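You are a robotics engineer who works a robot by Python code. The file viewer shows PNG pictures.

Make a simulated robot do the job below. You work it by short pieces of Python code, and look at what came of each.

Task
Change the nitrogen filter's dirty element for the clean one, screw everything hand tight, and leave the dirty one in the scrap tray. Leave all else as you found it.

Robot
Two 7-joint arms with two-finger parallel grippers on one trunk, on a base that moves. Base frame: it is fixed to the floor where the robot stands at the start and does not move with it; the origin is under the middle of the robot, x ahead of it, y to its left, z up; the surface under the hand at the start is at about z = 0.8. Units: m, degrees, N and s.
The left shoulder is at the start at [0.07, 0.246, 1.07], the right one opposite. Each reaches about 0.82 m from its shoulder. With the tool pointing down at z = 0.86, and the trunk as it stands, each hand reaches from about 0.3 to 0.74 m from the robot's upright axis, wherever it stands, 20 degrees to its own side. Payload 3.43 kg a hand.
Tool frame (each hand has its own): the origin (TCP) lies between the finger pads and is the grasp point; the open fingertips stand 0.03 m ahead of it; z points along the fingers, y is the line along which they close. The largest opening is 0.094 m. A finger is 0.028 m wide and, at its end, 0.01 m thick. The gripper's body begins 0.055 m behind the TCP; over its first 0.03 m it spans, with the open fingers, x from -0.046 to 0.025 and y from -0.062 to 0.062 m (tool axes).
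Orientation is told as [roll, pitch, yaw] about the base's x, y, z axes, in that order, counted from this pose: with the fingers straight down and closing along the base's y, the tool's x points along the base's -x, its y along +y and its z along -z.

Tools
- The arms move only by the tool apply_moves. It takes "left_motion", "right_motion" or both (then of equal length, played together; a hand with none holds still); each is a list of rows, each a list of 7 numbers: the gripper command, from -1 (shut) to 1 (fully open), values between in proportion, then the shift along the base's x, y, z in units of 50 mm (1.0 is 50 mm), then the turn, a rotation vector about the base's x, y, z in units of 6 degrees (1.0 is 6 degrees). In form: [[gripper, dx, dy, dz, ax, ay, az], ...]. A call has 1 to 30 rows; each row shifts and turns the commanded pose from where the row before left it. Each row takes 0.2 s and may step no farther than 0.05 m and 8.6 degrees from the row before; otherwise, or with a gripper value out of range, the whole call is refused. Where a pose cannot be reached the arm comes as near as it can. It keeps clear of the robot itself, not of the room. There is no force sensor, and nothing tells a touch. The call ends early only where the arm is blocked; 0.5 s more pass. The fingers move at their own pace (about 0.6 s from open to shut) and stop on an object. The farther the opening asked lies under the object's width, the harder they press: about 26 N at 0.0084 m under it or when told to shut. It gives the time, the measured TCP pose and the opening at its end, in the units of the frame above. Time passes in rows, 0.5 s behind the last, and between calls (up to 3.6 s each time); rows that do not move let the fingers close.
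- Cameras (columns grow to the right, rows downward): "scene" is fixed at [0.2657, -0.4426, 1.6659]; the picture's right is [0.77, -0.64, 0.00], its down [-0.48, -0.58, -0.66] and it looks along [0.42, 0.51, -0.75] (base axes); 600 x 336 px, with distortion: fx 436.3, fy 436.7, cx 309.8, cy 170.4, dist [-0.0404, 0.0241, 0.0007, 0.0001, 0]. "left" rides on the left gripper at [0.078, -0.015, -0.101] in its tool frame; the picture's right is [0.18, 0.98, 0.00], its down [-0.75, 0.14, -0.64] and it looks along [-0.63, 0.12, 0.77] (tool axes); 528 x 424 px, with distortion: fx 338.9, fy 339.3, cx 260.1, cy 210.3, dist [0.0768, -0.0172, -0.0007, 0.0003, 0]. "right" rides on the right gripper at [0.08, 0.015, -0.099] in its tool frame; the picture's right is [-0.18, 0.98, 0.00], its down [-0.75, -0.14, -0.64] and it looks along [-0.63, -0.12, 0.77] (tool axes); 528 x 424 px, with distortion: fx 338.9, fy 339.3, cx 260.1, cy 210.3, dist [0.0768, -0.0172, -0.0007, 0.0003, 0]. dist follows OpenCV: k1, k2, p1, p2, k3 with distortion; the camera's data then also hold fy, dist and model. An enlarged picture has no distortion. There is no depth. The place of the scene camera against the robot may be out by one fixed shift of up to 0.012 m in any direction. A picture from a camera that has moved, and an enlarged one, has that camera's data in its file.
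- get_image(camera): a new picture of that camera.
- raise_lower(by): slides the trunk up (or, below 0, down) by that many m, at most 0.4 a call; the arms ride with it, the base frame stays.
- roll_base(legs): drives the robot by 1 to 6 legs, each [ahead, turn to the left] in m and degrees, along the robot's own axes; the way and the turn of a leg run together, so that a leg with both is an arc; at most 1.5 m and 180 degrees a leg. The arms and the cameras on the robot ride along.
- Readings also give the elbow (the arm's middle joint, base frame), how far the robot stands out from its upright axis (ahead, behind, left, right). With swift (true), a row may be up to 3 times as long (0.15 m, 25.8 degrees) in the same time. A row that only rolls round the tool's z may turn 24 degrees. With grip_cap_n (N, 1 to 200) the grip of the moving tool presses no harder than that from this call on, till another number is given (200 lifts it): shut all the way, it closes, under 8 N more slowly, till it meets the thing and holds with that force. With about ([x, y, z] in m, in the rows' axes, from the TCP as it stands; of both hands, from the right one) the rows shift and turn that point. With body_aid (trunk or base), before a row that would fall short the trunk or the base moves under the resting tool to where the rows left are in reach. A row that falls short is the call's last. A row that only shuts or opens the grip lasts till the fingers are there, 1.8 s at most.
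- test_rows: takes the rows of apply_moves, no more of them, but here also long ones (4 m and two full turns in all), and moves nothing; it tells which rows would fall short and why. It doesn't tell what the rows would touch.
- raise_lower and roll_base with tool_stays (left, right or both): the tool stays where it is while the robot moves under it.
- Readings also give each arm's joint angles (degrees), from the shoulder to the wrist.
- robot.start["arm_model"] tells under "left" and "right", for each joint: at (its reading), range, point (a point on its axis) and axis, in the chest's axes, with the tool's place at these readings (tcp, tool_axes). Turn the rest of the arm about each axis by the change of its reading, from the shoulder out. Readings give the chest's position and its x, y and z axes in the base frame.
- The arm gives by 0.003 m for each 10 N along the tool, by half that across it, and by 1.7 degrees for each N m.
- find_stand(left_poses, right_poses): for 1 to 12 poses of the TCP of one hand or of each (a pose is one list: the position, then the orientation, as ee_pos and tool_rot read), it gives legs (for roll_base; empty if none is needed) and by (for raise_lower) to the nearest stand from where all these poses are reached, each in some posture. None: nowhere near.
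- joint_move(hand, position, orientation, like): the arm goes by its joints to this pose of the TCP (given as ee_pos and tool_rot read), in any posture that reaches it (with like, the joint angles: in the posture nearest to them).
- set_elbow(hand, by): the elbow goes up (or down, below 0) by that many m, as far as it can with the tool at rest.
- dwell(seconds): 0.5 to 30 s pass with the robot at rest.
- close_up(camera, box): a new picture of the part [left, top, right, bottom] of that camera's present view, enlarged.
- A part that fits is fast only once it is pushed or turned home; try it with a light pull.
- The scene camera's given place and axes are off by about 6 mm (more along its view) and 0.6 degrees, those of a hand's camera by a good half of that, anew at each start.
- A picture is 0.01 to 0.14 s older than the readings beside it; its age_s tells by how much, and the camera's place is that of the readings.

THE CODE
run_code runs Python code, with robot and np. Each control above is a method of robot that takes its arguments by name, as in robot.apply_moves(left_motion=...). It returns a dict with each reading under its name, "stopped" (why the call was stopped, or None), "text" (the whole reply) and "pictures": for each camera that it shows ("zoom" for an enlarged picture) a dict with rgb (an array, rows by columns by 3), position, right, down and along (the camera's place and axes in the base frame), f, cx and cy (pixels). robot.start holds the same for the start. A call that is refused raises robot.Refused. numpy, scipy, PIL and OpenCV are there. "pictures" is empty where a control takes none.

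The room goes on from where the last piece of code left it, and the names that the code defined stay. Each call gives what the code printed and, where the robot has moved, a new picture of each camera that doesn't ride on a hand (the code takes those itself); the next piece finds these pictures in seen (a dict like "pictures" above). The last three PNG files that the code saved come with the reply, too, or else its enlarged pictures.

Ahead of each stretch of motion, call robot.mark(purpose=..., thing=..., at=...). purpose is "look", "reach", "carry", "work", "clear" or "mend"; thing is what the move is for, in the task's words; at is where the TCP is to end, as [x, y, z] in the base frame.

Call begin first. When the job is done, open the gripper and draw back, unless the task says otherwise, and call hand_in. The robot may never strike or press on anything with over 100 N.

Request:
begin()

```text
The code runs in /workdir/runs/start0.
t: 0.0
left_ee_pos: [0.5379, 0.0574, 1.1149]
left_tool_rot: [-0.1, 0.0, -0.1]
left_finger_gap: 0.0941
left_joint angles: [150.2, -5.7, 26.3, 65.9, 23.6, -102.4, 58.3]
left_elbow: [0.2374, 0.2048, 1.3083]
right_ee_pos: [0.4269, -0.3677, 1.0727]
right_tool_rot: [0.0, 0.0, -0.1]
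right_finger_gap: 0.0937
right_joint angles: [169.6, -12.1, -28.4, 106.3, 40.7, -84.0, -8.1]
right_elbow: [0.1481, -0.1991, 1.3455]
trunk travel left (down, up): [-0.65, 0.19]
robot x, y, heading: [0.0017, 0.0, 0.1]
stands out: [0.598, 0.272, 0.309, 0.428]
chest position: [-0.001, -0.0012, 1.0697]
chest axes: [[1.0, 0.0, -0.0001], [0.0, 1.0, 0.0001], [0.0001, -0.0001, 1.0]]
at 0 s; pictures: scene
```

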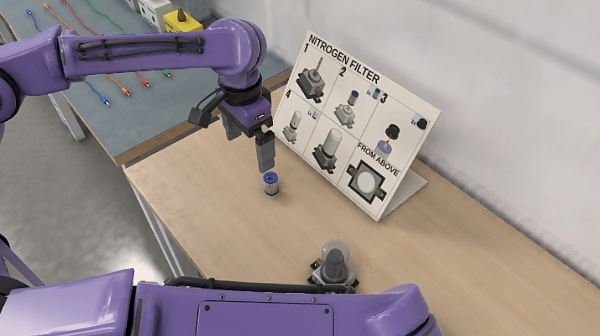

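```python
from PIL import Image
print(robot.start.keys())
print(robot.start['text'])
print(robot.start['arm_model'])
def save(p,name):
    Image.fromarray(np.asarray(p['rgb']).astype('uint8')).save(name)
r=robot.close_up(camera='scene',box=[270,20,450,230]); save(r['pictures']['zoom'],'z1.png')
L=robot.get_image(camera='left'); R=robot.get_image(camera='right')
print(L['pictures'].keys())
save(L['pictures']['left'],'l.png'); save(R['pictures']['right'],'r.png')
for k,v in L['pictures']['left'].items():
    if k!='rgb': print(k,v)
```

```text
dict_keys(['stopped', 'text', 't', 'left_ee_pos', 'left_tool_rot', 'left_finger_gap', 'left_joint angles', 'left_elbow', 'right_ee_pos', 'right_tool_rot', 'right_finger_gap', 'right_joint angles', 'right_elbow', 'trunk travel left (down, up)', 'robot x, y, heading', 'stands out', 'chest position', 'chest axes', 'pictures', 'arm_model'])
t: 0.0
left_ee_pos: [0.5379, 0.0574, 1.1149]
left_tool_rot: [-0.1, 0.0, -0.1]
left_finger_gap: 0.0941
left_joint angles: [150.2, -5.7, 26.3, 65.9, 23.6, -102.4, 58.3]
left_elbow: [0.2374, 0.2048, 1.3083]
right_ee_pos: [0.4269, -0.3677, 1.0727]
right_tool_rot: [0.0, 0.0, -0.1]
right_finger_gap: 0.0937
right_joint angles: [169.6, -12.1, -28.4, 106.3, 40.7, -84.0, -8.1]
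right_elbow: [0.1481, -0.1991, 1.3455]
trunk travel left (down, up): [-0.65, 0.19]
robot x, y, heading: [0.0017, 0.0, 0.1]
stands out: [0.598, 0.272, 0.309, 0.428]
chest position: [-0.001, -0.0012, 1.0697]
chest axes: [[1.0, 0.0, -0.0001], [0.0, 1.0, 0.0001], [0.0001, -0.0001, 1.0]]
{'left': {'at': [150.17, -5.71, 26.34, 65.88, 23.6, -102.39, 58.33], 'range': [[-66.0, 170.0], [-23.0, 147.0], [-147.0, 147.0], [2.0, 144.0], [-164.0, 164.0], [-164.0, 164.0], [-172.0, 172.0]], 'point': [[0.0699, 0.1772, 0.0001], [0.0699, 0.2464, 0.0001], [0.1128, 0.2377, 0.075], [0.2356, 0.2045, 0.2357], [0.3352, 0.1597, 0.2554], [0.5381, 0.0588, 0.2351], [0.5381, 0.0588, 0.1801]], 'axis': [[0.0, -1.0, 0.0001], [-0.8676, 0.0, 0.4973], [-0.4949, 0.0994, -0.8633], [0.4293, 0.8917, -0.1435], [-0.8918, 0.4437, 0.089], [-0.7371, -0.4546, 0.5], [-0.0003, 0.0, 1.0]], 'slides': [False, False, False, False, False, False, False], 'tcp': [0.5381, 0.0588, 0.0451], 'tool_axes': [[-1.0, 0.0, -0.0002], [0.0, 1.0, 0.0], [0.0003, 0.0, -1.0]]}, 'right': {'at': [169.6, -12.11, -28.41, 106.26, 40.72, -84.05, -8.08], 'range': [[-66.0, 170.0], [-23.0, 147.0], [-147.0, 147.0], [2.0, 144.0], [-164.0, 164.0], [-164.0, 164.0], [-172.0, 172.0]], 'point': [[0.0699, -0.177, 0.0001], [0.0699, -0.2462, 0.0001], [0.0852, -0.228, 0.0836], [0.1471, -0.1992, 0.2767], [0.2449, -0.2512, 0.2686], [0.4265, -0.3661, 0.1942], [0.4266, -0.3662, 0.1392]], 'axis': [[0.0, -1.0, 0.0001], [0.9836, 0.0, -0.1804], [0.1764, 0.2099, 0.9617], [0.4347, 0.8599, -0.2674], [0.7984, -0.5054, -0.3272], [-0.1213, -0.8574, -0.5002], [0.0008, -0.0001, -1.0]], 'slides': [False, False, False, False, False, False, False], 'tcp': [0.4267, -0.3662, 0.0042], 'tool_axes': [[-1.0, -0.0001, -0.0008], [-0.0001, 1.0, -0.0001], [0.0008, -0.0001, -1.0]]}}
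dict_keys(['left'])
position [0.4611 0.045  1.216 ]
right [-1.835e-01  9.830e-01  5.000e-04]
down [0.7531 0.1402 0.6428]
along [ 0.6318  0.1183 -0.766 ]
f 338.9
cx 260.1
cy 210.3
fy 339.3
dist [ 0.0768 -0.0172 -0.0007  0.0003  0.    ]
model radial
age_s 0.036
at 0 s; pictures: z1.png, l.png, r.png
```

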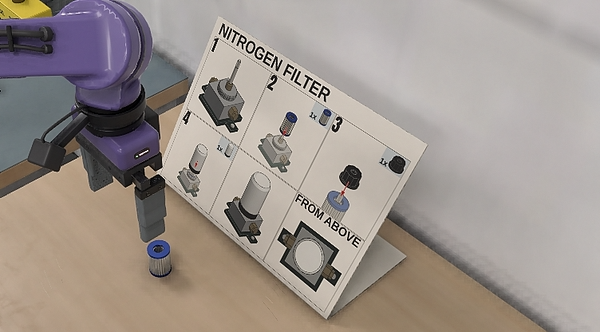

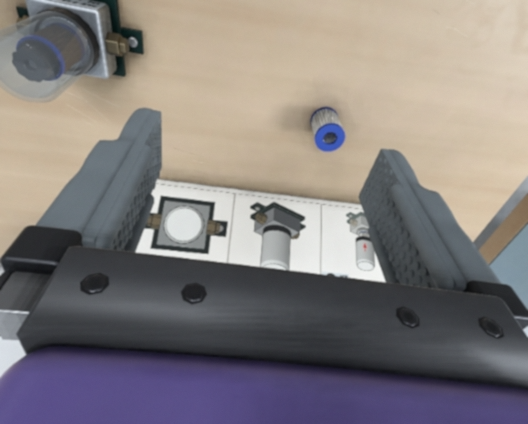

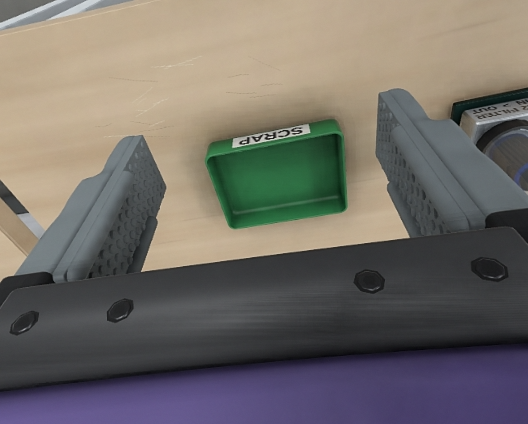

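```python
def zoom(cam,box,name,scale=None):
    r=robot.close_up(camera=cam,box=box); p=r['pictures']['zoom']
    im=Image.fromarray(np.asarray(p['rgb']).astype('uint8'))
    if scale: im=im.resize((int(im.width*scale),int(im.height*scale)),Image.LANCZOS)
    im.save(name); return p
zb1=zoom('scene',[285,40,385,130],'z1.png',2)
zb2=zoom('scene',[345,80,445,170],'z2.png',2)
zb3=zoom('scene',[275,100,395,215],'z3.png',2)
print(zb1['rgb'].shape)
```

```text
(332, 600, 3)
at 0 s; pictures: z1.png, z2.png, z3.png
```

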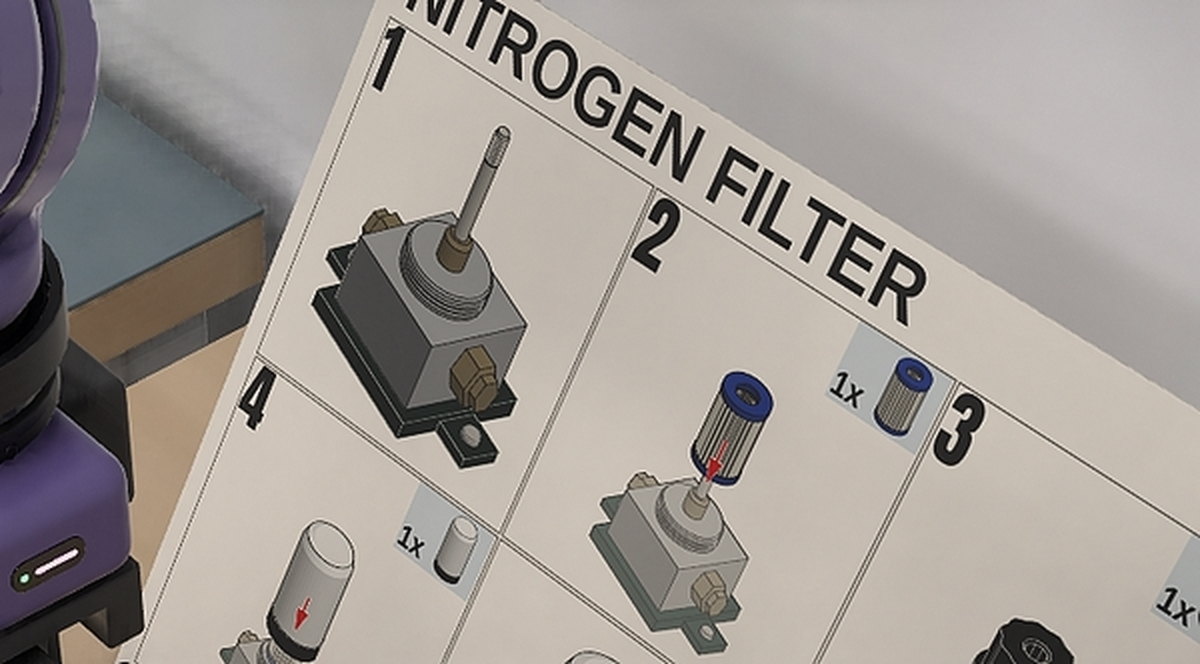

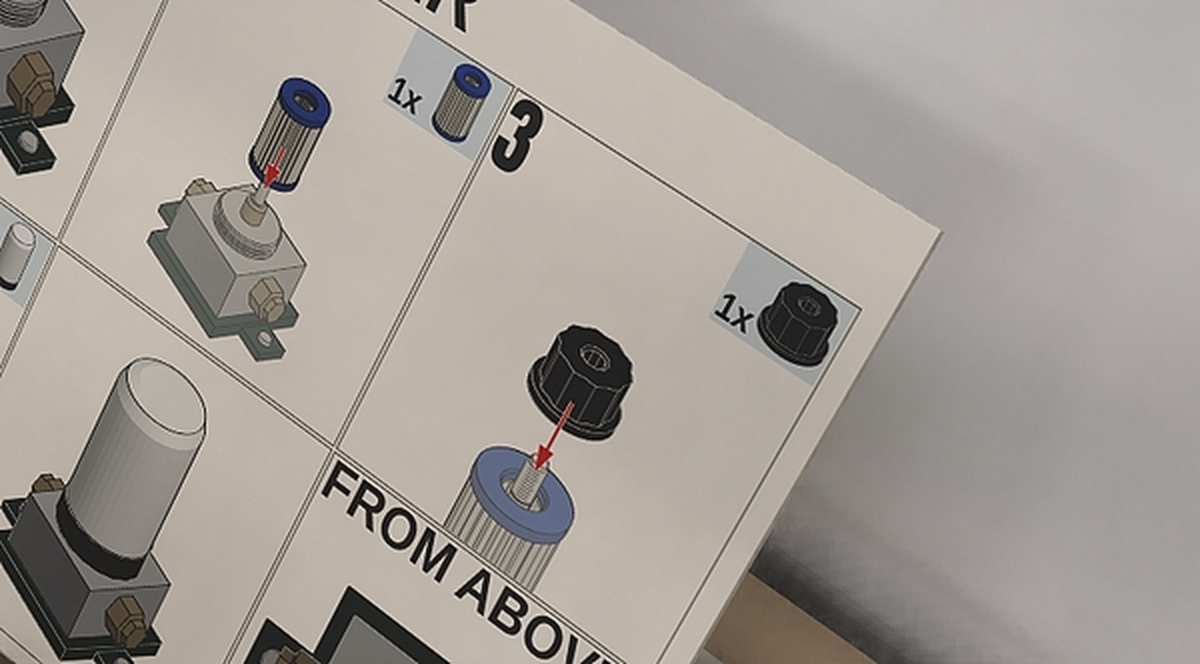

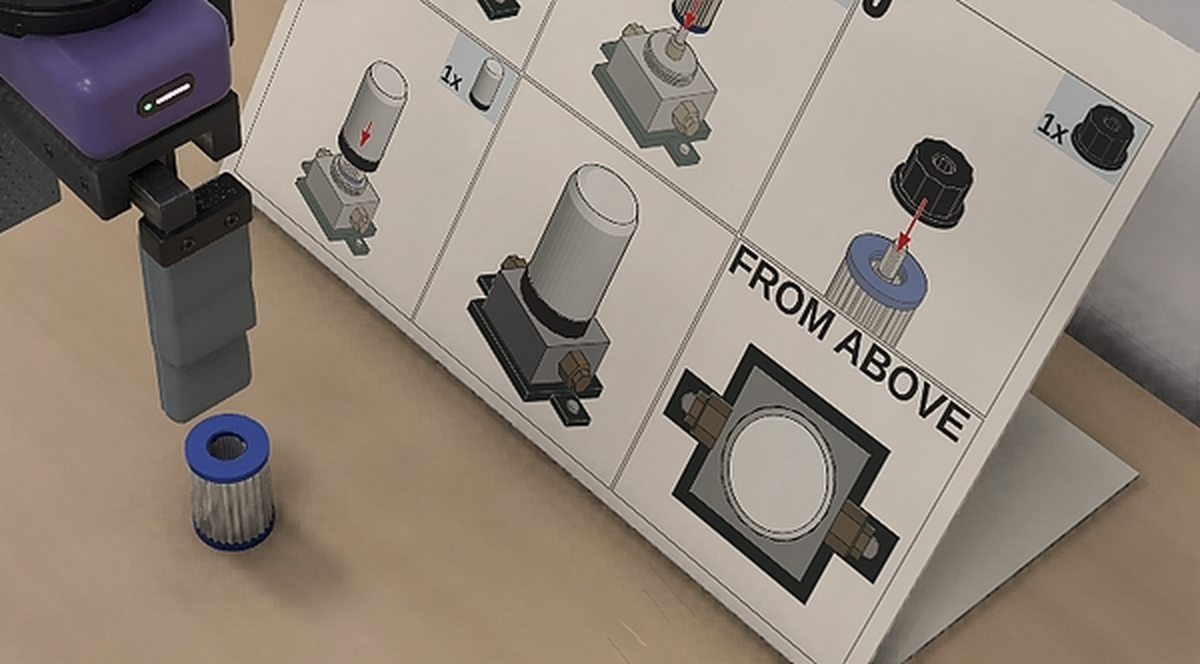

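```python
zf_s=zoom('scene',[290,232,390,298],'z1.png',2)
zf_l=zoom('left',[0,0,150,120],'z2.png',2)
zf_r=zoom('right',[408,70,528,230],'z3.png',2)
for p in (zf_s,zf_l,zf_r):
    print({k:(v if k!='rgb' else v.shape) for k,v in p.items()})
```

```text
{'position': array([ 0.2657, -0.4426,  1.6659]), 'right': array([ 0.7689, -0.6394,  0.    ]), 'down': array([-0.482 , -0.5797, -0.657 ]), 'along': array([ 0.42  ,  0.5051, -0.7539]), 'f': 2180.0, 'cx': 148.4, 'cy': -307.7, 'age_s': 0.107, 'rgb': (332, 600, 3)}
{'position': array([0.4611, 0.045 , 1.216 ]), 'right': array([-1.835e-01,  9.830e-01,  5.000e-04]), 'down': array([0.7531, 0.1402, 0.6428]), 'along': array([ 0.6318,  0.1183, -0.766 ]), 'f': 1233.1, 'cx': 912.9, 'cy': 739.7, 'age_s': 0.036, 'rgb': (425, 528, 3)}
{'position': array([ 0.3468, -0.3502,  1.1716]), 'right': array([1.842e-01, 9.829e-01, 8.000e-04]), 'down': array([ 0.754 , -0.1419,  0.6414]), 'along': array([ 0.6304, -0.1175, -0.7673]), 'f': 922.8, 'cx': -177.9, 'cy': 371.9, 'age_s': 0.022, 'rgb': (425, 528, 3)}
at 0 s; pictures: z1.png, z2.png, z3.png
```

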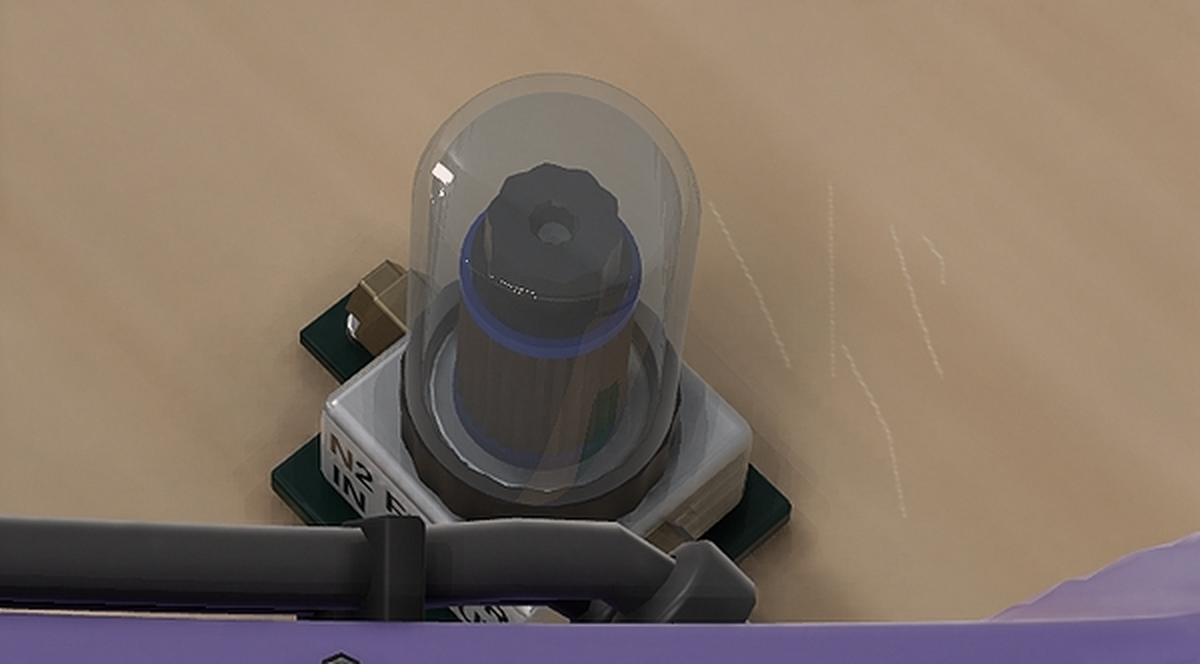

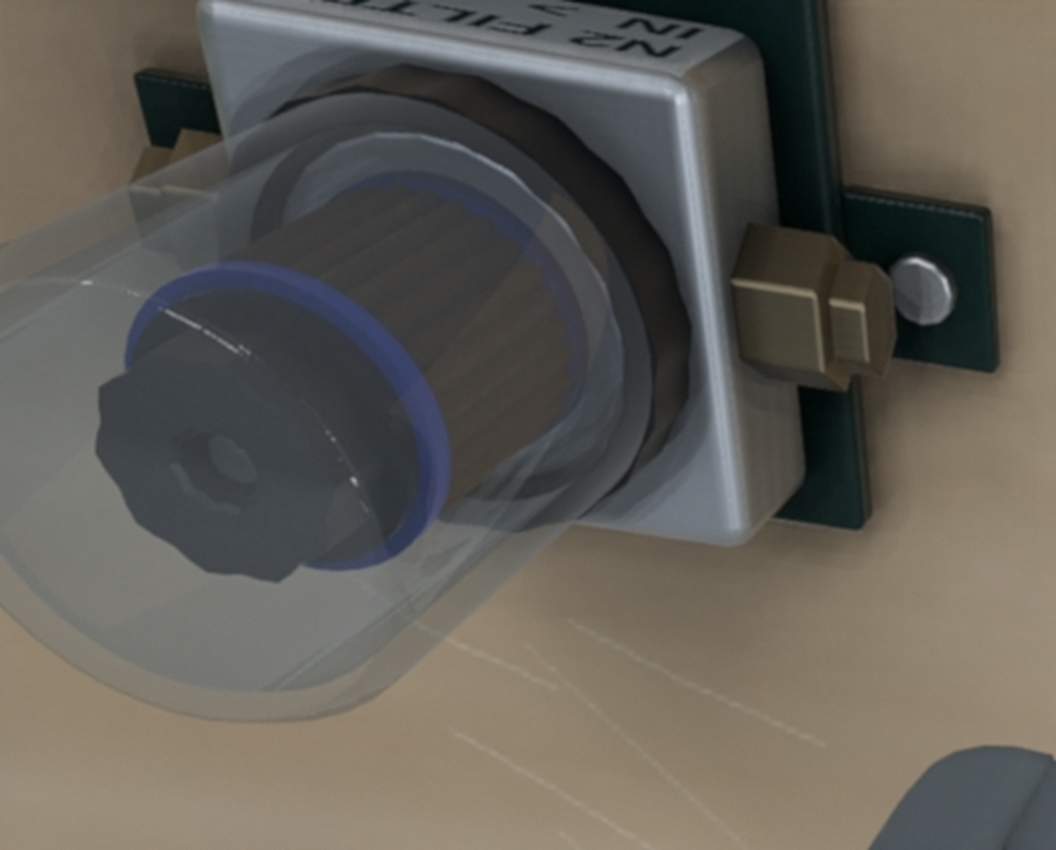

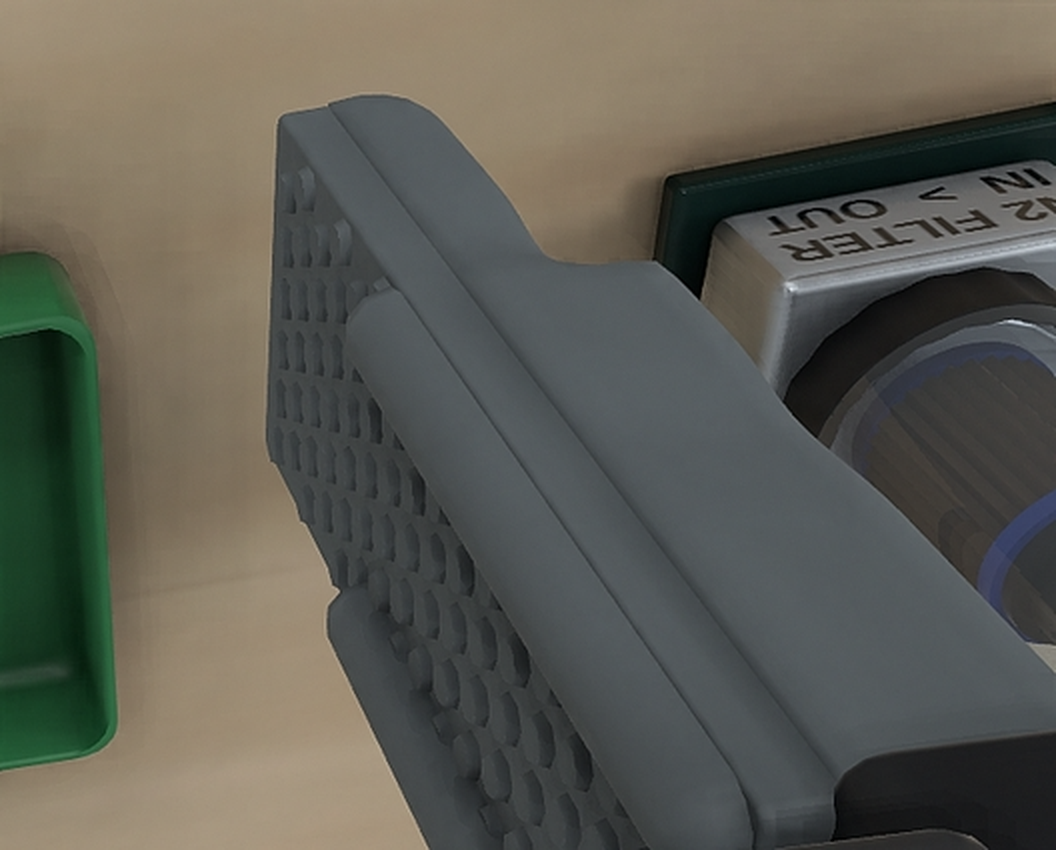

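```python
import cv2
def ray(p,u,v):
    f=p['f']; fy=p.get('fy',f)
    if 'dist' in p and p['dist'] is not None:
        K=np.array([[f,0,p['cx']],[0,fy,p['cy']],[0,0,1.]])
        x,y=cv2.undistortPoints(np.array([[[u,v]]],float),K,np.array(p['dist'],float))[0,0]
    else:
        x,y=(u-p['cx'])/f,(v-p['cy'])/fy
    d=np.array(p['right'])*x+np.array(p['down'])*y+np.array(p['along'])
    return np.array(p['position'],float),d/np.linalg.norm(d)
def proj(p,P):
    P=np.atleast_2d(P)-np.array(p['position'])
    c=np.stack([P@np.array(p['right']),P@np.array(p['down']),P@np.array(p['along'])],1)
    f=p['f']; fy=p.get('fy',f)
    if 'dist' in p and p['dist'] is not None:
        K=np.array([[f,0,p['cx']],[0,fy,p['cy']],[0,0,1.]])
        return cv2.projectPoints(c,np.zeros(3),np.zeros(3),K,np.array(p['dist'],float))[0][:,0]
    return np.stack([c[:,0]/c[:,2]*f+p['cx'],c[:,1]/c[:,2]*fy+p['cy']],1)
def tri(*rs):
    A=np.zeros((3,3));b=np.zeros(3)
    for o,d in rs:
        M=np.eye(3)-np.outer(d,d);A+=M;b+=M@o
    P=np.linalg.solve(A,b)
    return P.round(4),[round(float(np.linalg.norm(np.cross(P-o,d))),4) for o,d in rs]
def onz(r,z):
    o,d=r; return (o+d*(z-o[2])/d[2]).round(4)
h=lambda p,u,v,s=2: ray(p,(u+.5)/s-.5,(v+.5)/s-.5)
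print('nut top',tri(h(zf_s,553,222),h(zf_l,215,465)))
print('block corner near-left',tri(h(zf_s,329,405),h(zf_l,681,97)))
print('block corner far-right / near right',tri(h(zf_l,206,5),h(zf_r,790,288)))
print('tab corner',tri(h(zf_s,301,333),h(zf_l,990,208)))
l0=L['pictures']['left']; r0=R['pictures']['right']
print('clean top',tri(h(zb3,228,446),ray(l0,330,137)))
for z in (0.8,0.81):
  print([onz(ray(r0,*q),z+0.025) for q in [(207,152),(343,127),(347,210),(229,228)]])
ze_l=zoom('left',[290,90,370,160],'z1.png',2)
ze_s=zoom('scene',[240,160,310,205],'z2.png',2)
zt=zoom('right',[190,100,360,240],'z3.png',2)
```

```text
nut top (array([ 0.5929, -0.1323,  0.9007]), [0.003, 0.003])
block corner near-left (array([ 0.5617, -0.1016,  0.8178]), [0.0035, 0.0035])
block corner far-right / near right (array([ 0.5572, -0.1568,  0.8318]), [0.0048, 0.0048])
tab corner (array([ 0.5801, -0.0687,  0.7802]), [0.0023, 0.0023])
clean top (array([0.6482, 0.1714, 0.8199]), [0.0023, 0.0023])
[array([ 0.5336, -0.4476,  0.825 ]), array([ 0.5314, -0.2919,  0.825 ]), array([ 0.6524, -0.29  ,  0.825 ]), array([ 0.6551, -0.4517,  0.825 ])]
[array([ 0.5282, -0.4448,  0.835 ]), array([ 0.5261, -0.2936,  0.835 ]), array([ 0.6436, -0.2917,  0.835 ]), array([ 0.6462, -0.4488,  0.835 ])]
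at 0 s; pictures: z1.png, z2.png, z3.png
```

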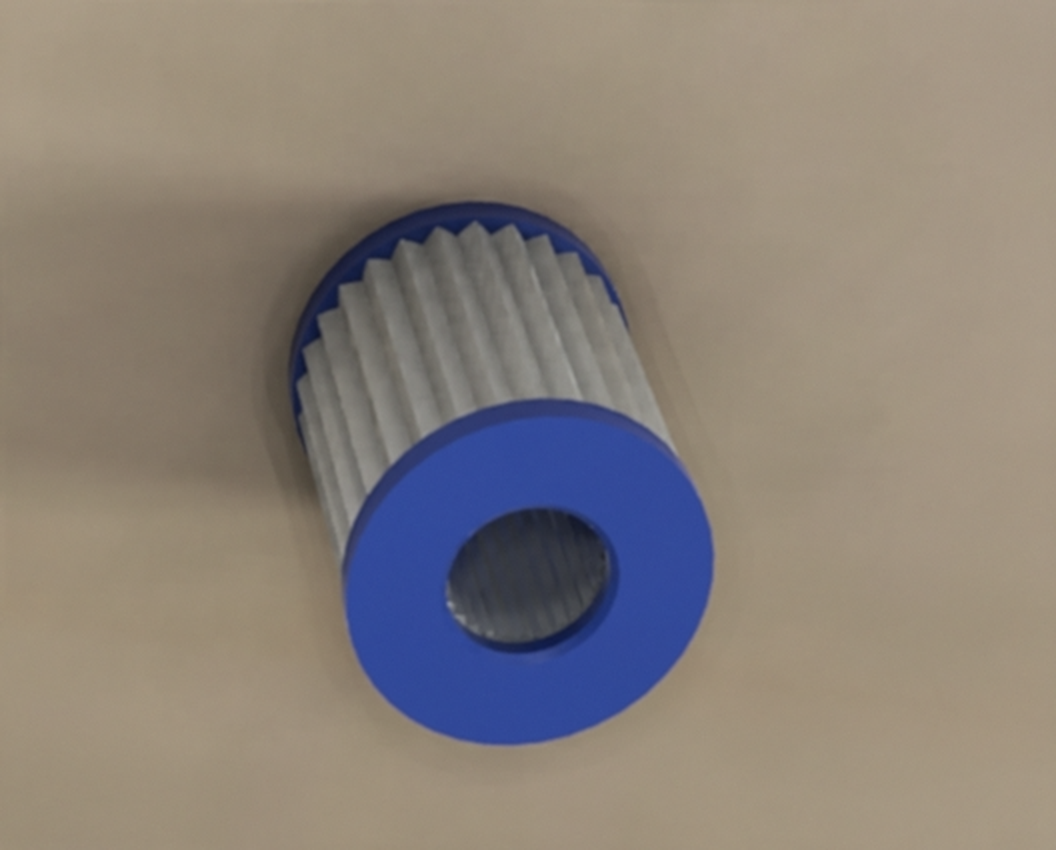

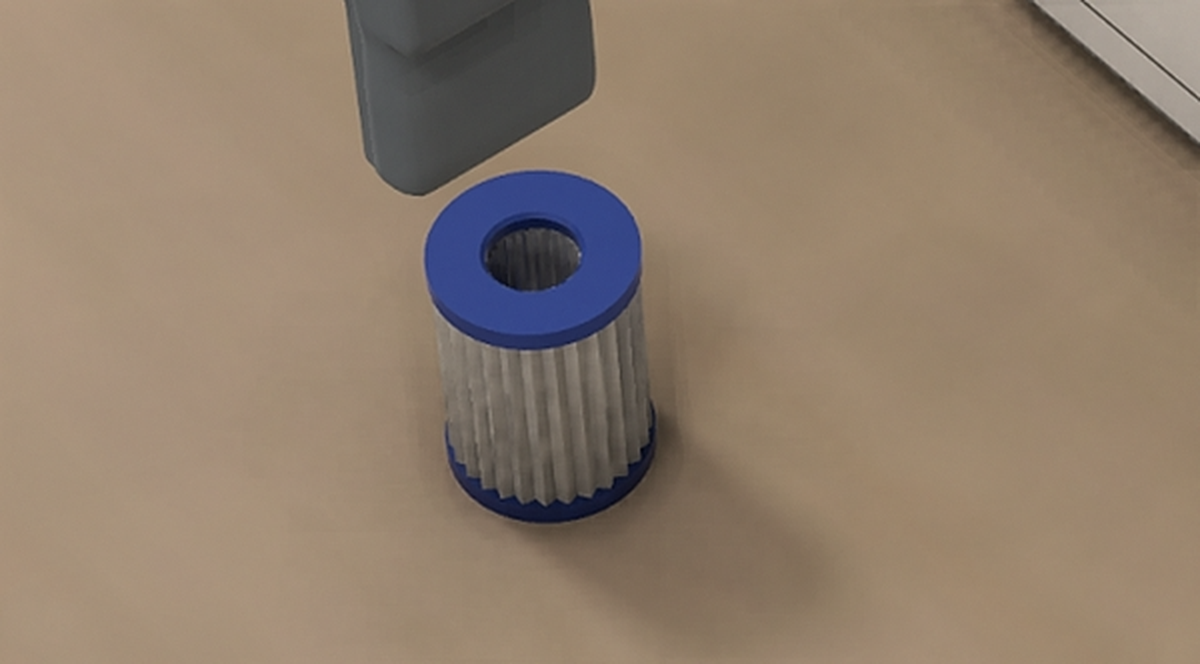

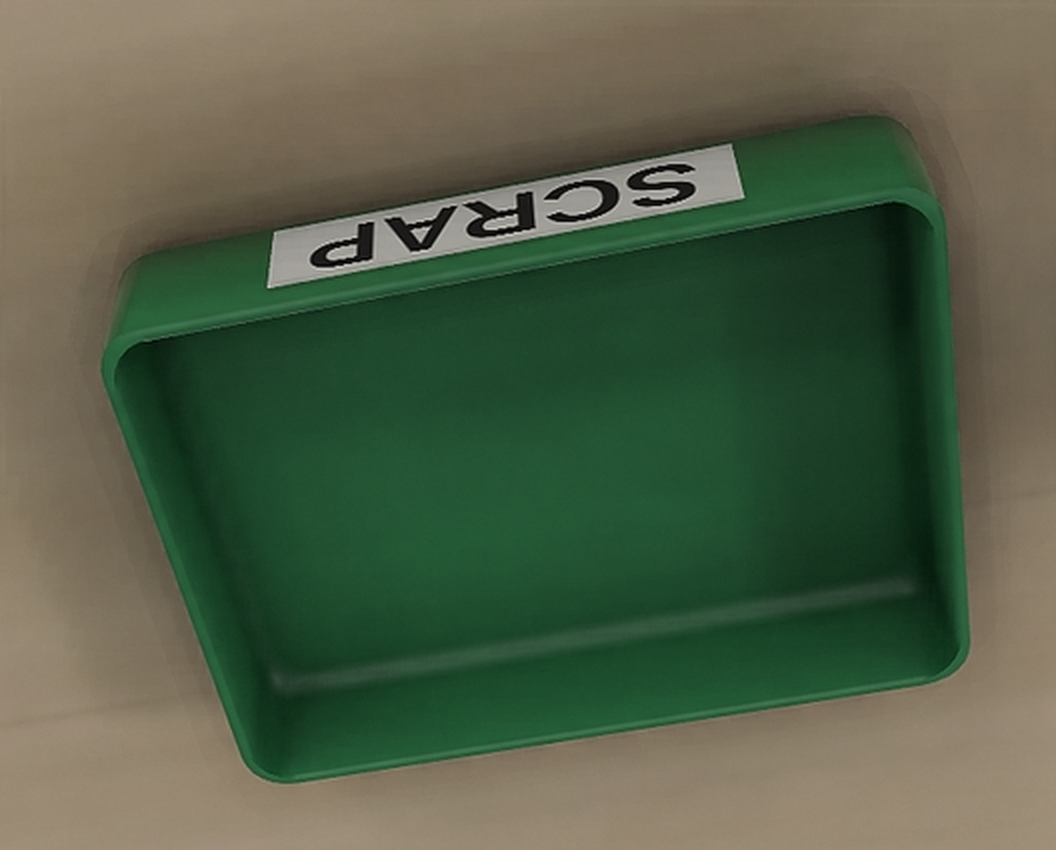

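```python
from scipy.optimize import least_squares
print('clean top',tri(h(ze_s,532,253),h(ze_l,532,582)))
def circ(c,r,n=72):
    t=np.linspace(0,2*np.pi,n,endpoint=False)
    return np.stack([c[0]+r*np.cos(t),c[1]+r*np.sin(t),np.full(n,c[2])],1)
def fitc(p,pts,z,s=2):
    P=np.array([onz(h(p,u,v,s),z)[:2] for u,v in pts])
    A=np.c_[2*P,np.ones(len(P))]; x=np.linalg.lstsq(A,(P**2).sum(1),rcond=None)[0]
    r=np.sqrt(x[2]+x[0]**2+x[1]**2)
    return x[:2].round(4),round(r,4),(np.linalg.norm(P-x[:2],axis=1)-r).round(4)
top_l=[(346,600),(390,488),(460,435),(560,416),(660,455),(713,560),(660,675),(510,745),(390,700)]
bot_l=[(290,375),(330,280),(400,220),(480,201),(560,230),(620,300)]
for z in (0.82,0.83): print('top',z,fitc(ze_l,top_l,z))
for z in (0.76,0.77,0.78): print('bot',z,fitc(ze_l,bot_l,z))
print('hole',fitc(ze_l,[(445,595),(480,528),(545,507),(600,530),(619,570),(590,632),(520,655),(465,638)],0.82))
top_s=[(424,258),(470,187),(533,170),(600,188),(641,250),(600,316),(533,335),(460,315)]
bot_s=[(447,450),(470,496),(510,517),(550,522),(600,510),(640,478),(657,430)]
for z in (0.82,0.83): print('top s',z,fitc(ze_s,top_s,z))
for z in (0.76,0.77,0.78): print('bot s',z,fitc(ze_s,bot_s,z))
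# block corners
for z in (0.82,0.83):
  print([onz(h(zf_l,*q),z) for q in [(206,5),(681,97),(738,535)]],[onz(h(zf_s,*q),z) for q in [(329,405),(748,432)]],onz(h(zf_r,790,288),z))
```

```text
clean top (array([0.6485, 0.1716, 0.8206]), [0.0031, 0.0031])
top 0.82 (array([0.6526, 0.1721]), np.float64(0.0191), array([-0.0001,  0.0001,  0.0002,  0.    , -0.0003,  0.0002, -0.0002,
        0.0002, -0.0002]))
top 0.83 (array([0.6478, 0.1689]), np.float64(0.0187), array([-0.0001,  0.0001,  0.0001, -0.    , -0.0003,  0.0002, -0.0001,
        0.0002, -0.0002]))
bot 0.76 (array([0.6556, 0.1744]), np.float64(0.0194), array([ 0.0002, -0.0004,  0.0001,  0.0004, -0.0004,  0.0001]))
bot 0.77 (array([0.6512, 0.1715]), np.float64(0.0189), array([ 0.0001, -0.0004,  0.0002,  0.0003, -0.0004,  0.0001]))
bot 0.78 (array([0.647 , 0.1687]), np.float64(0.0185), array([ 0.0002, -0.0004,  0.0002,  0.0004, -0.0004,  0.0001]))
hole (array([0.6524, 0.1725]), np.float64(0.0089), array([ 0.0002, -0.    , -0.0001, -0.0001,  0.0002,  0.0001, -0.0004,
        0.0001]))
top s 0.82 (array([0.6457, 0.171 ]), np.float64(0.0186), array([ 0.0001,  0.0003,  0.0001, -0.0005,  0.    ,  0.0004, -0.    ,
       -0.0004]))
top s 0.83 (array([0.6412, 0.1637]), np.float64(0.0184), array([ 0.0001,  0.0003,  0.0001, -0.0004,  0.0001,  0.0003, -0.    ,
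       -0.0003]))
bot s 0.76 (array([0.6491, 0.1768]), np.float64(0.0188), array([-0.0001,  0.0001, -0.    ,  0.0001, -0.    , -0.0002,  0.0001]))
bot s 0.77 (array([0.6449, 0.17  ]), np.float64(0.0187), array([-0.0001,  0.0001,  0.    ,  0.    , -0.    , -0.0001,  0.0001]))
bot s 0.78 (array([0.6406, 0.1632]), np.float64(0.0184), array([-0.0001,  0.0002,  0.    ,  0.0001, -0.    , -0.0002,  0.0002]))
[array([ 0.565 , -0.1654,  0.82  ]), array([ 0.5647, -0.1015,  0.82  ]), array([ 0.627 , -0.0994,  0.82  ])] [array([ 0.5573, -0.1026,  0.82  ]), array([ 0.6218, -0.1644,  0.82  ])] [ 0.5589 -0.1498  0.82  ]
[array([ 0.5624, -0.1601,  0.83  ]), array([ 0.5621, -0.0978,  0.83  ]), array([ 0.6228, -0.0958,  0.83  ])] [array([ 0.5538, -0.1066,  0.83  ]), array([ 0.6176, -0.1677,  0.83  ])] [ 0.5529 -0.1555  0.83  ]
at 0 s; pictures: none, as the robot has not moved
```

```python
from PIL import ImageDraw
def overlay(p,circs,name,s=2,pts=[]):
    im=Image.fromarray(np.asarray(p['rgb']).astype('uint8')); im=im.resize((int(im.width*s),int(im.height*s)),Image.LANCZOS); d=ImageDraw.Draw(im)
    for c,r,col in circs:
        q=(proj(p,circ(c,r))+.5)*s-.5
        for u,v in q: d.ellipse([u-1,v-1,u+1,v+1],fill=col)
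    for P in pts:
        u,v=((proj(p,P)+.5)*s-.5)[0]; d.line([u-6,v,u+6,v],fill='cyan'); d.line([u,v-6,u,v+6],fill='cyan')
    im.save(name)
ring_l=[(275,110),(350,78),(415,63),(490,85),(570,135),(640,205),(680,280),(692,345),(680,410),(640,470)]
for z in (0.815,0.82): print('ring bot',z,fitc(zf_l,ring_l,z))
bt_l=[(0,548),(60,625),(150,690),(260,722),(350,705)]
bt_s=[(412,200),(440,125),(490,86),(555,72),(620,88),(675,135),(700,205)]
for z in (0.91,0.92,0.93): print('bowl top',z,fitc(zf_l,bt_l,z),fitc(zf_s,bt_s,z))
cap_l=[(126,350),(160,290),(240,262),(330,290),(410,365),(450,460),(425,535),(350,570)]
cap_s=[(460,265),(480,322),(550,358),(620,325),(642,270),(630,225),(478,220)]
for z in (0.87,0.88): print('cap',z,fitc(zf_l,cap_l,z),fitc(zf_s,cap_s,z))
nut_l=[(100,385),(96,450),(135,520),(205,570),(278,582)]
nut_s=[(485,212),(505,178),(548,163),(595,174),(619,205)]
print('nut',fitc(zf_l,nut_l,0.9),fitc(zf_s,nut_s,0.9))
print('board foot',onz(ray(l0,160,180),0.768),onz(ray(l0,365,203),0.768))
s0=robot.start['pictures']['scene']
print(onz(ray(s0,377,222),0.768),onz(ray(s0,274,133),0.768))
print('table edge',onz(ray(s0,123,166),0.768),onz(ray(s0,205,277),0.768),onz(ray(r0,0,32),0.768),onz(ray(r0,165,0),0.768))
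for z in (0.79,0.80): print([onz(h(zt,*q),z) for q in [(100,345),(945,185),(970,675),(255,790)]])
print([onz(h(zt,*q),0.768) for q in [(125,255),(905,113)]])
```

```text
ring bot 0.815 (array([ 0.5995, -0.1369]), np.float64(0.0311), array([ 0.001 , -0.001 ,  0.    , -0.0003, -0.0005,  0.0003,  0.0006,
        0.0004, -0.0003, -0.0004]))
ring bot 0.82 (array([ 0.5978, -0.1346]), np.float64(0.0308), array([ 0.001 , -0.0009, -0.    , -0.0004, -0.0004,  0.0004,  0.0006,
        0.0004, -0.0003, -0.0005]))
bowl top 0.91 (array([ 0.6006, -0.1321]), np.float64(0.0248), array([-0., -0.,  0., -0.,  0.])) (array([ 0.5901, -0.1326]), np.float64(0.0283), array([ 0.0003, -0.0004, -0.0001,  0.0004,  0.0002, -0.0003,  0.0001]))
bowl top 0.92 (array([ 0.5961, -0.1263]), np.float64(0.024), array([-0.    ,  0.    ,  0.    , -0.0001,  0.    ])) (array([ 0.5858, -0.1368]), np.float64(0.028), array([ 0.0003, -0.0004, -0.0001,  0.0004,  0.0001, -0.0003,  0.0001]))
bowl top 0.93 (array([ 0.5915, -0.1205]), np.float64(0.0232), array([-0.,  0.,  0., -0.,  0.])) (array([ 0.5815, -0.1408]), np.float64(0.0276), array([ 0.0002, -0.0004, -0.0001,  0.0003,  0.0002, -0.0003,  0.0001]))
cap 0.87 (array([ 0.6014, -0.1388]), np.float64(0.0199), array([ 0.0004, -0.0004, -0.0002,  0.0002,  0.    ,  0.0002, -0.0003,
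        0.    ])) (array([ 0.5948, -0.1287]), np.float64(0.0191), array([-0.0003, -0.    ,  0.0009, -0.0008, -0.0005,  0.0008, -0.0001]))
cap 0.88 (array([ 0.5974, -0.1335]), np.float64(0.0194), array([ 0.0004, -0.0004, -0.0001,  0.0002,  0.    ,  0.0002, -0.0003,
        0.    ])) (array([ 0.5906, -0.1326]), np.float64(0.0189), array([-0.0003, -0.    ,  0.0008, -0.0008, -0.0005,  0.0008, -0.0001]))
nut (array([ 0.5971, -0.1333]), np.float64(0.0141), array([-0.    ,  0.    ,  0.0001, -0.0001,  0.    ])) (array([ 0.59  , -0.1327]), np.float64(0.0139), array([ 0.    ,  0.0001, -0.0002,  0.0003, -0.0001]))
board foot [ 0.7979 -0.0543  0.768 ] [0.7826 0.2848 0.768 ]
[ 0.7856 -0.0777  0.768 ] [0.7782 0.3391 0.768 ]
table edge [0.3781 0.5028 0.768 ] [0.38   0.0651 0.768 ] [ 0.3908 -0.6339  0.768 ] [ 0.3913 -0.4552  0.768 ]
[array([ 0.5591, -0.4627,  0.79  ]), array([ 0.5547, -0.2855,  0.79  ]), array([ 0.6858, -0.2835,  0.79  ]), array([ 0.6909, -0.4615,  0.79  ])]
[array([ 0.5535, -0.4598,  0.8   ]), array([ 0.5493, -0.2872,  0.8   ]), array([ 0.6769, -0.2852,  0.8   ]), array([ 0.6818, -0.4585,  0.8   ])]
[array([ 0.5506, -0.4574,  0.768 ]), array([ 0.5487, -0.2894,  0.768 ])]
at 0 s; pictures: none, as the robot has not moved
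```

```python
zoom('scene',[0,140,260,320],'z1.png',2)
zoom('right',[0,0,200,100],'z2.png',1.5)
print(robot.find_stand(left_poses=[[0.595,-0.133,0.89,0,0,0],[0.595,-0.133,1.03,0,0,0],[0.65,0.172,0.81,0,0,0]],right_poses=[[0.595,-0.133,0.87,0,0,0],[0.61,-0.37,0.82,0,0,0]])['text'])
print(robot.test_rows(left_motion=[[1,(0.525-0.538)/.05,(-0.133-0.0574)/.05,(0.895-1.115)/.05,0,0,0]])['text'])
```

```text
legs: [[0.0, -26.6], [0.1677, 0.0], [0.0, 26.6]]
by: 0.0
every row is in reach
at 0 s; pictures: scene, z1.png, z2.png
```

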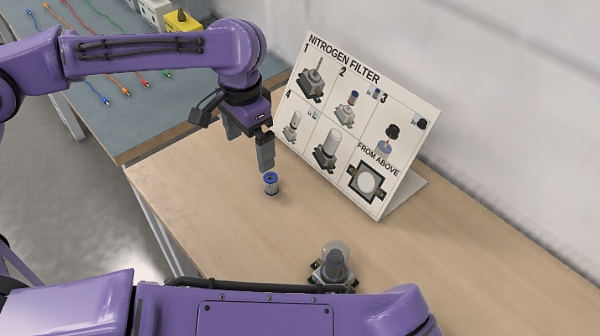

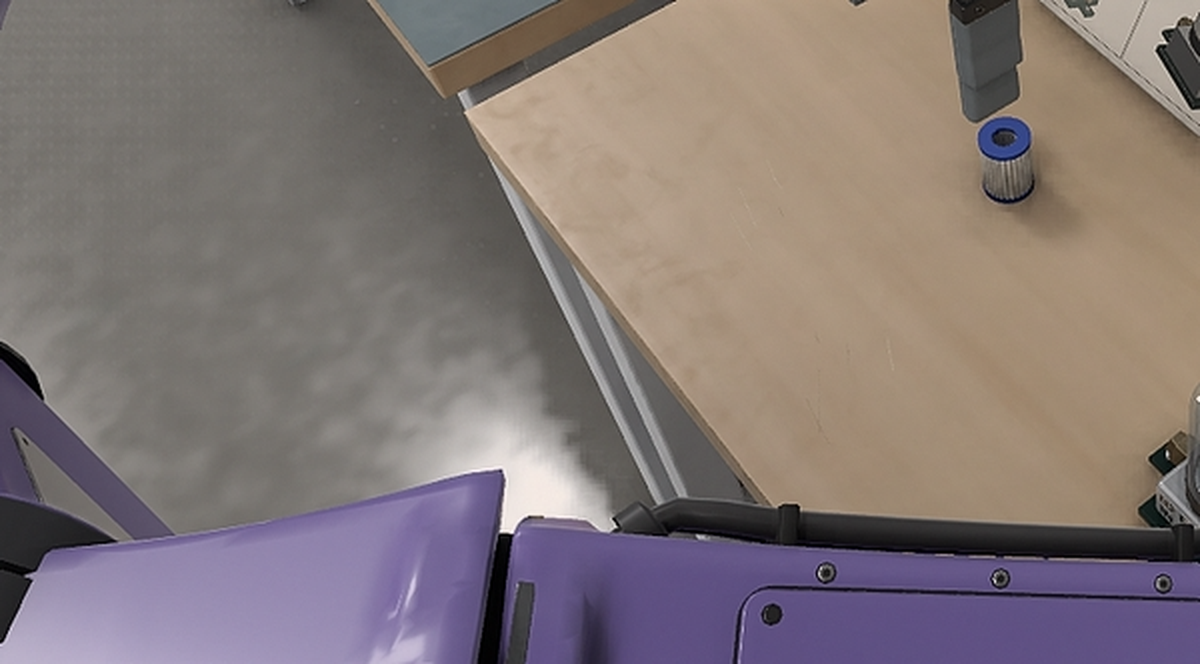

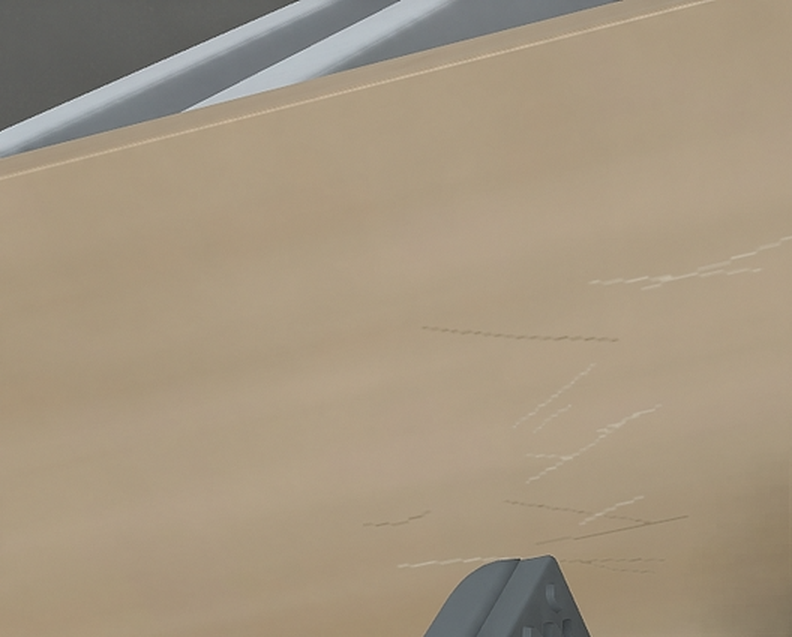

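```python
def T(hand,start,wps,g=1):
    rows=[];c=np.array(start,float)
    for w in wps:
        w=np.array(w,float);d=w-c
        rows.append([g,*(d[:3]/.05),0,0,d[3]/6]);c=w
    try: return robot.test_rows(**{hand+'_motion':rows})['text']
    except robot.Refused as e: return 'REF '+str(e)
sl=[0.5379,0.0574,1.1149,0]; sr=[0.4269,-0.3677,1.0727,0]
for dx in (0,0.04,0.07):
    x=0.595-dx
    print(dx,'L',T('left',sl,[[x,-.133,1.02,0],[x,-.133,.89,0],[x,-.133,.85,0]]))
x=0.525
print(T('left',sl,[[x,-.133,1.0,-120],[x,-.133,.895,-180],[x,-.133,.895,-210],[x,-.133,.895,-230],[x,-.133,.895,-250],[x,-.133,.895,-270]]))
print(T('left',sl,[[x,-.133,1.0,0],[x,-.133,.895,60],[x,-.133,.895,80],[x,-.133,.895,100],[x,-.133,.895,120],[x,-.133,.895,140]]))
print(T('right',sr,[[x,-.133,1.0,-90],[x,-.133,.915,-130],[x,-.133,.915,-150],[x,-.133,.915,-170],[x,-.133,.915,-190]]))
print(T('right',sr,[[x,-.133,1.0,90],[x,-.133,.915,150],[x,-.133,.915,170],[x,-.133,.915,190],[x,-.133,.915,210]]))
```

```text
0 L left hand would fall short: row 1, 2, 3 (row 1: joint 2 at its end (1 is at the shoulder); short by 0.065 m and 0.0 degrees; no clear posture reaches the last pose from here; it does with the base 0.1 m ahead and 0.0 to the left; it does with the tool turned by [0.0, -30.0, 0.0] degrees about the base axes; with body_aid the robot looks for a place from which the rows are in reach)
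0.04 L left hand would fall short: row 1, 2 (row 1: the arm would meet the robot's body; short by 0.022 m and 0.0 degrees; the last pose is in reach with the trunk moved by 0.05 m; with body_aid the robot looks for a place from which the rows are in reach)
0.07 L every row is in reach
every row is in reach
left hand would fall short: row 4, 5, 6 (row 4: the arm would meet the robot's body; short by 0.0 m and 6.0 degrees; another posture of the arm reaches the last pose; with body_aid the robot looks for a place from which the rows are in reach)
right hand would fall short: row 4, 5 (row 4: the arm would meet the robot's body; short by 0.0 m and 19.0 degrees; another posture of the arm reaches the last pose; with body_aid the robot looks for a place from which the rows are in reach)
every row is in reach
at 0 s; pictures: scene
```

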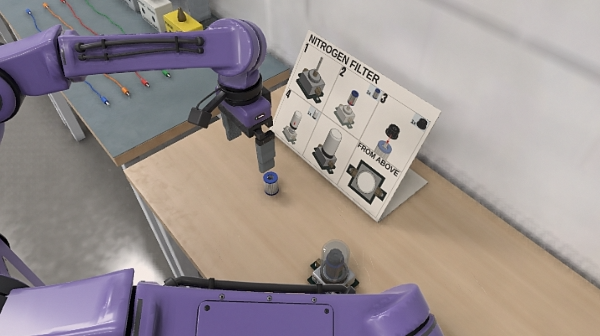

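```python
x,y=0.559,-0.032
print(T('left',sl,[[x,y,1.0,-120],[x,y,.895,-180],[x,y,.895,-210],[x,y,.895,-230],[x,y,.895,-250],[x,y,.895,-270],[x,y,.895,-290]]))
print(T('left',sl,[[x,y,1.0,0],[x,y,.895,60],[x,y,.895,80],[x,y,.895,100],[x,y,.895,120],[x,y,.895,140]]))
print(T('left',sl,[[x,y,1.05,0],[x,y,.85,0],[.56,.277,.95,0],[.56,.277,.81,0]]))
print(T('right',sr,[[x,-.15,1.0,-90],[x,y,.915,-110],[x,y,.915,-130],[x,y,.915,-150],[x,y,.915,-170]]))
print(T('right',sr,[[x,-.15,1.0,90],[x,y,.915,150],[x,y,.915,170],[x,y,.915,190],[x,y,.915,210],[x,y,.915,230]]))
print(T('right',sr,[[.62,-.266,1.0,0],[.62,-.266,.81,0]]))
```

```text
every row is in reach
left hand would fall short: row 6 (row 6: the arm would meet the robot's body; short by 0.0 m and 22.0 degrees; another posture of the arm reaches the last pose; with body_aid the robot looks for a place from which the rows are in reach)
every row is in reach
right hand would fall short: row 2, 3, 4, 5 (row 2: the arm would meet the robot's body; short by 0.032 m and 4.0 degrees; the last pose is in reach with the trunk moved by 0.1 m; with body_aid the robot looks for a place from which the rows are in reach)
right hand would fall short: row 2, 3, 4, 5, 6 (row 2: the arm would meet the other arm; short by 0.032 m and 14.0 degrees; the last pose is in reach with the trunk moved by 0.05 m; with body_aid the robot looks for a place from which the rows are in reach)
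every row is in reach
at 0 s; pictures: scene
```

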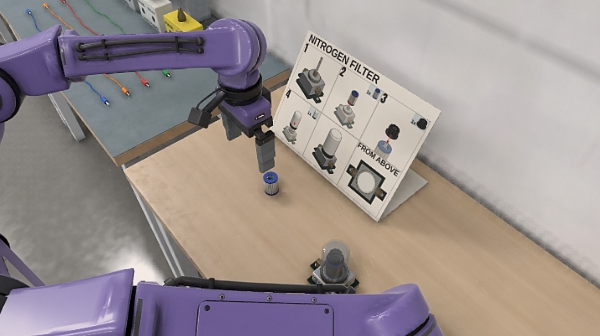

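```python
robot.mark(purpose='reach',thing='filter bowl',at=[0.59,-0.04,1.115])
st=robot.roll_base(legs=[[0.05,-10]])
print(st['text'])
l1=robot.get_image(camera='left')['pictures']['left']; r1=robot.get_image(camera='right')['pictures']['right']
save(l1,'l.png'); save(r1,'r.png')
```

```text
t: 1.5
left_ee_pos: [0.5905, -0.0422, 1.1134]
left_tool_rot: [0.0, 0.1, -10.3]
left_finger_gap: 0.0941
left_joint angles: [150.2, -5.7, 26.3, 65.9, 23.6, -102.3, 58.3]
left_elbow: [0.317, 0.1577, 1.3049]
right_ee_pos: [0.4071, -0.4417, 1.0728]
right_tool_rot: [0.0, 0.0, -10.2]
right_finger_gap: 0.0937
right_joint angles: [169.5, -12.0, -28.4, 106.2, 40.7, -84.1, -8.1]
right_elbow: [0.1614, -0.2267, 1.3456]
trunk travel left (down, up): [-0.65, 0.19]
robot x, y, heading: [0.0516, -0.0037, -10.3]
stands out: [0.599, 0.272, 0.309, 0.43]
chest position: [0.0515, -0.0058, 1.0706]
chest axes: [[0.9841, -0.1776, -0.0011], [0.1776, 0.9841, 0.0008], [0.0009, -0.001, 1.0]]
at 2 s; pictures: scene, l.png, r.png
```

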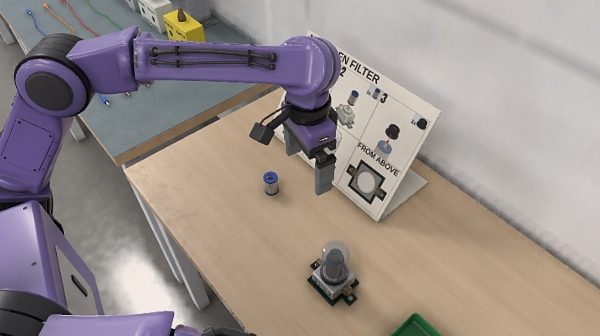

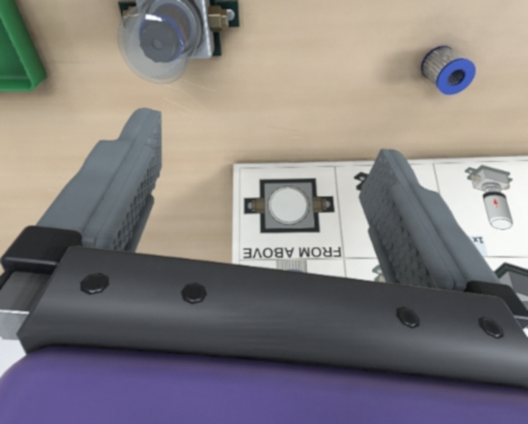

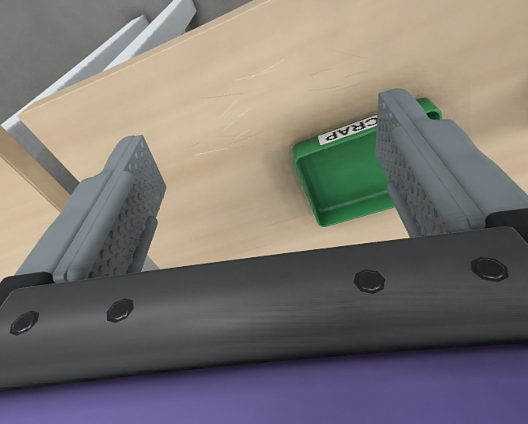

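```python
zf_s1=zoom('scene',[280,232,390,312],'z1.png',2)
zf_l1=zoom('left',[110,0,245,100],'z2.png',2)
ze_l1=zoom('left',[410,35,490,105],'z3.png',2)
```

```text
at 2 s; pictures: z1.png, z2.png, z3.png
```

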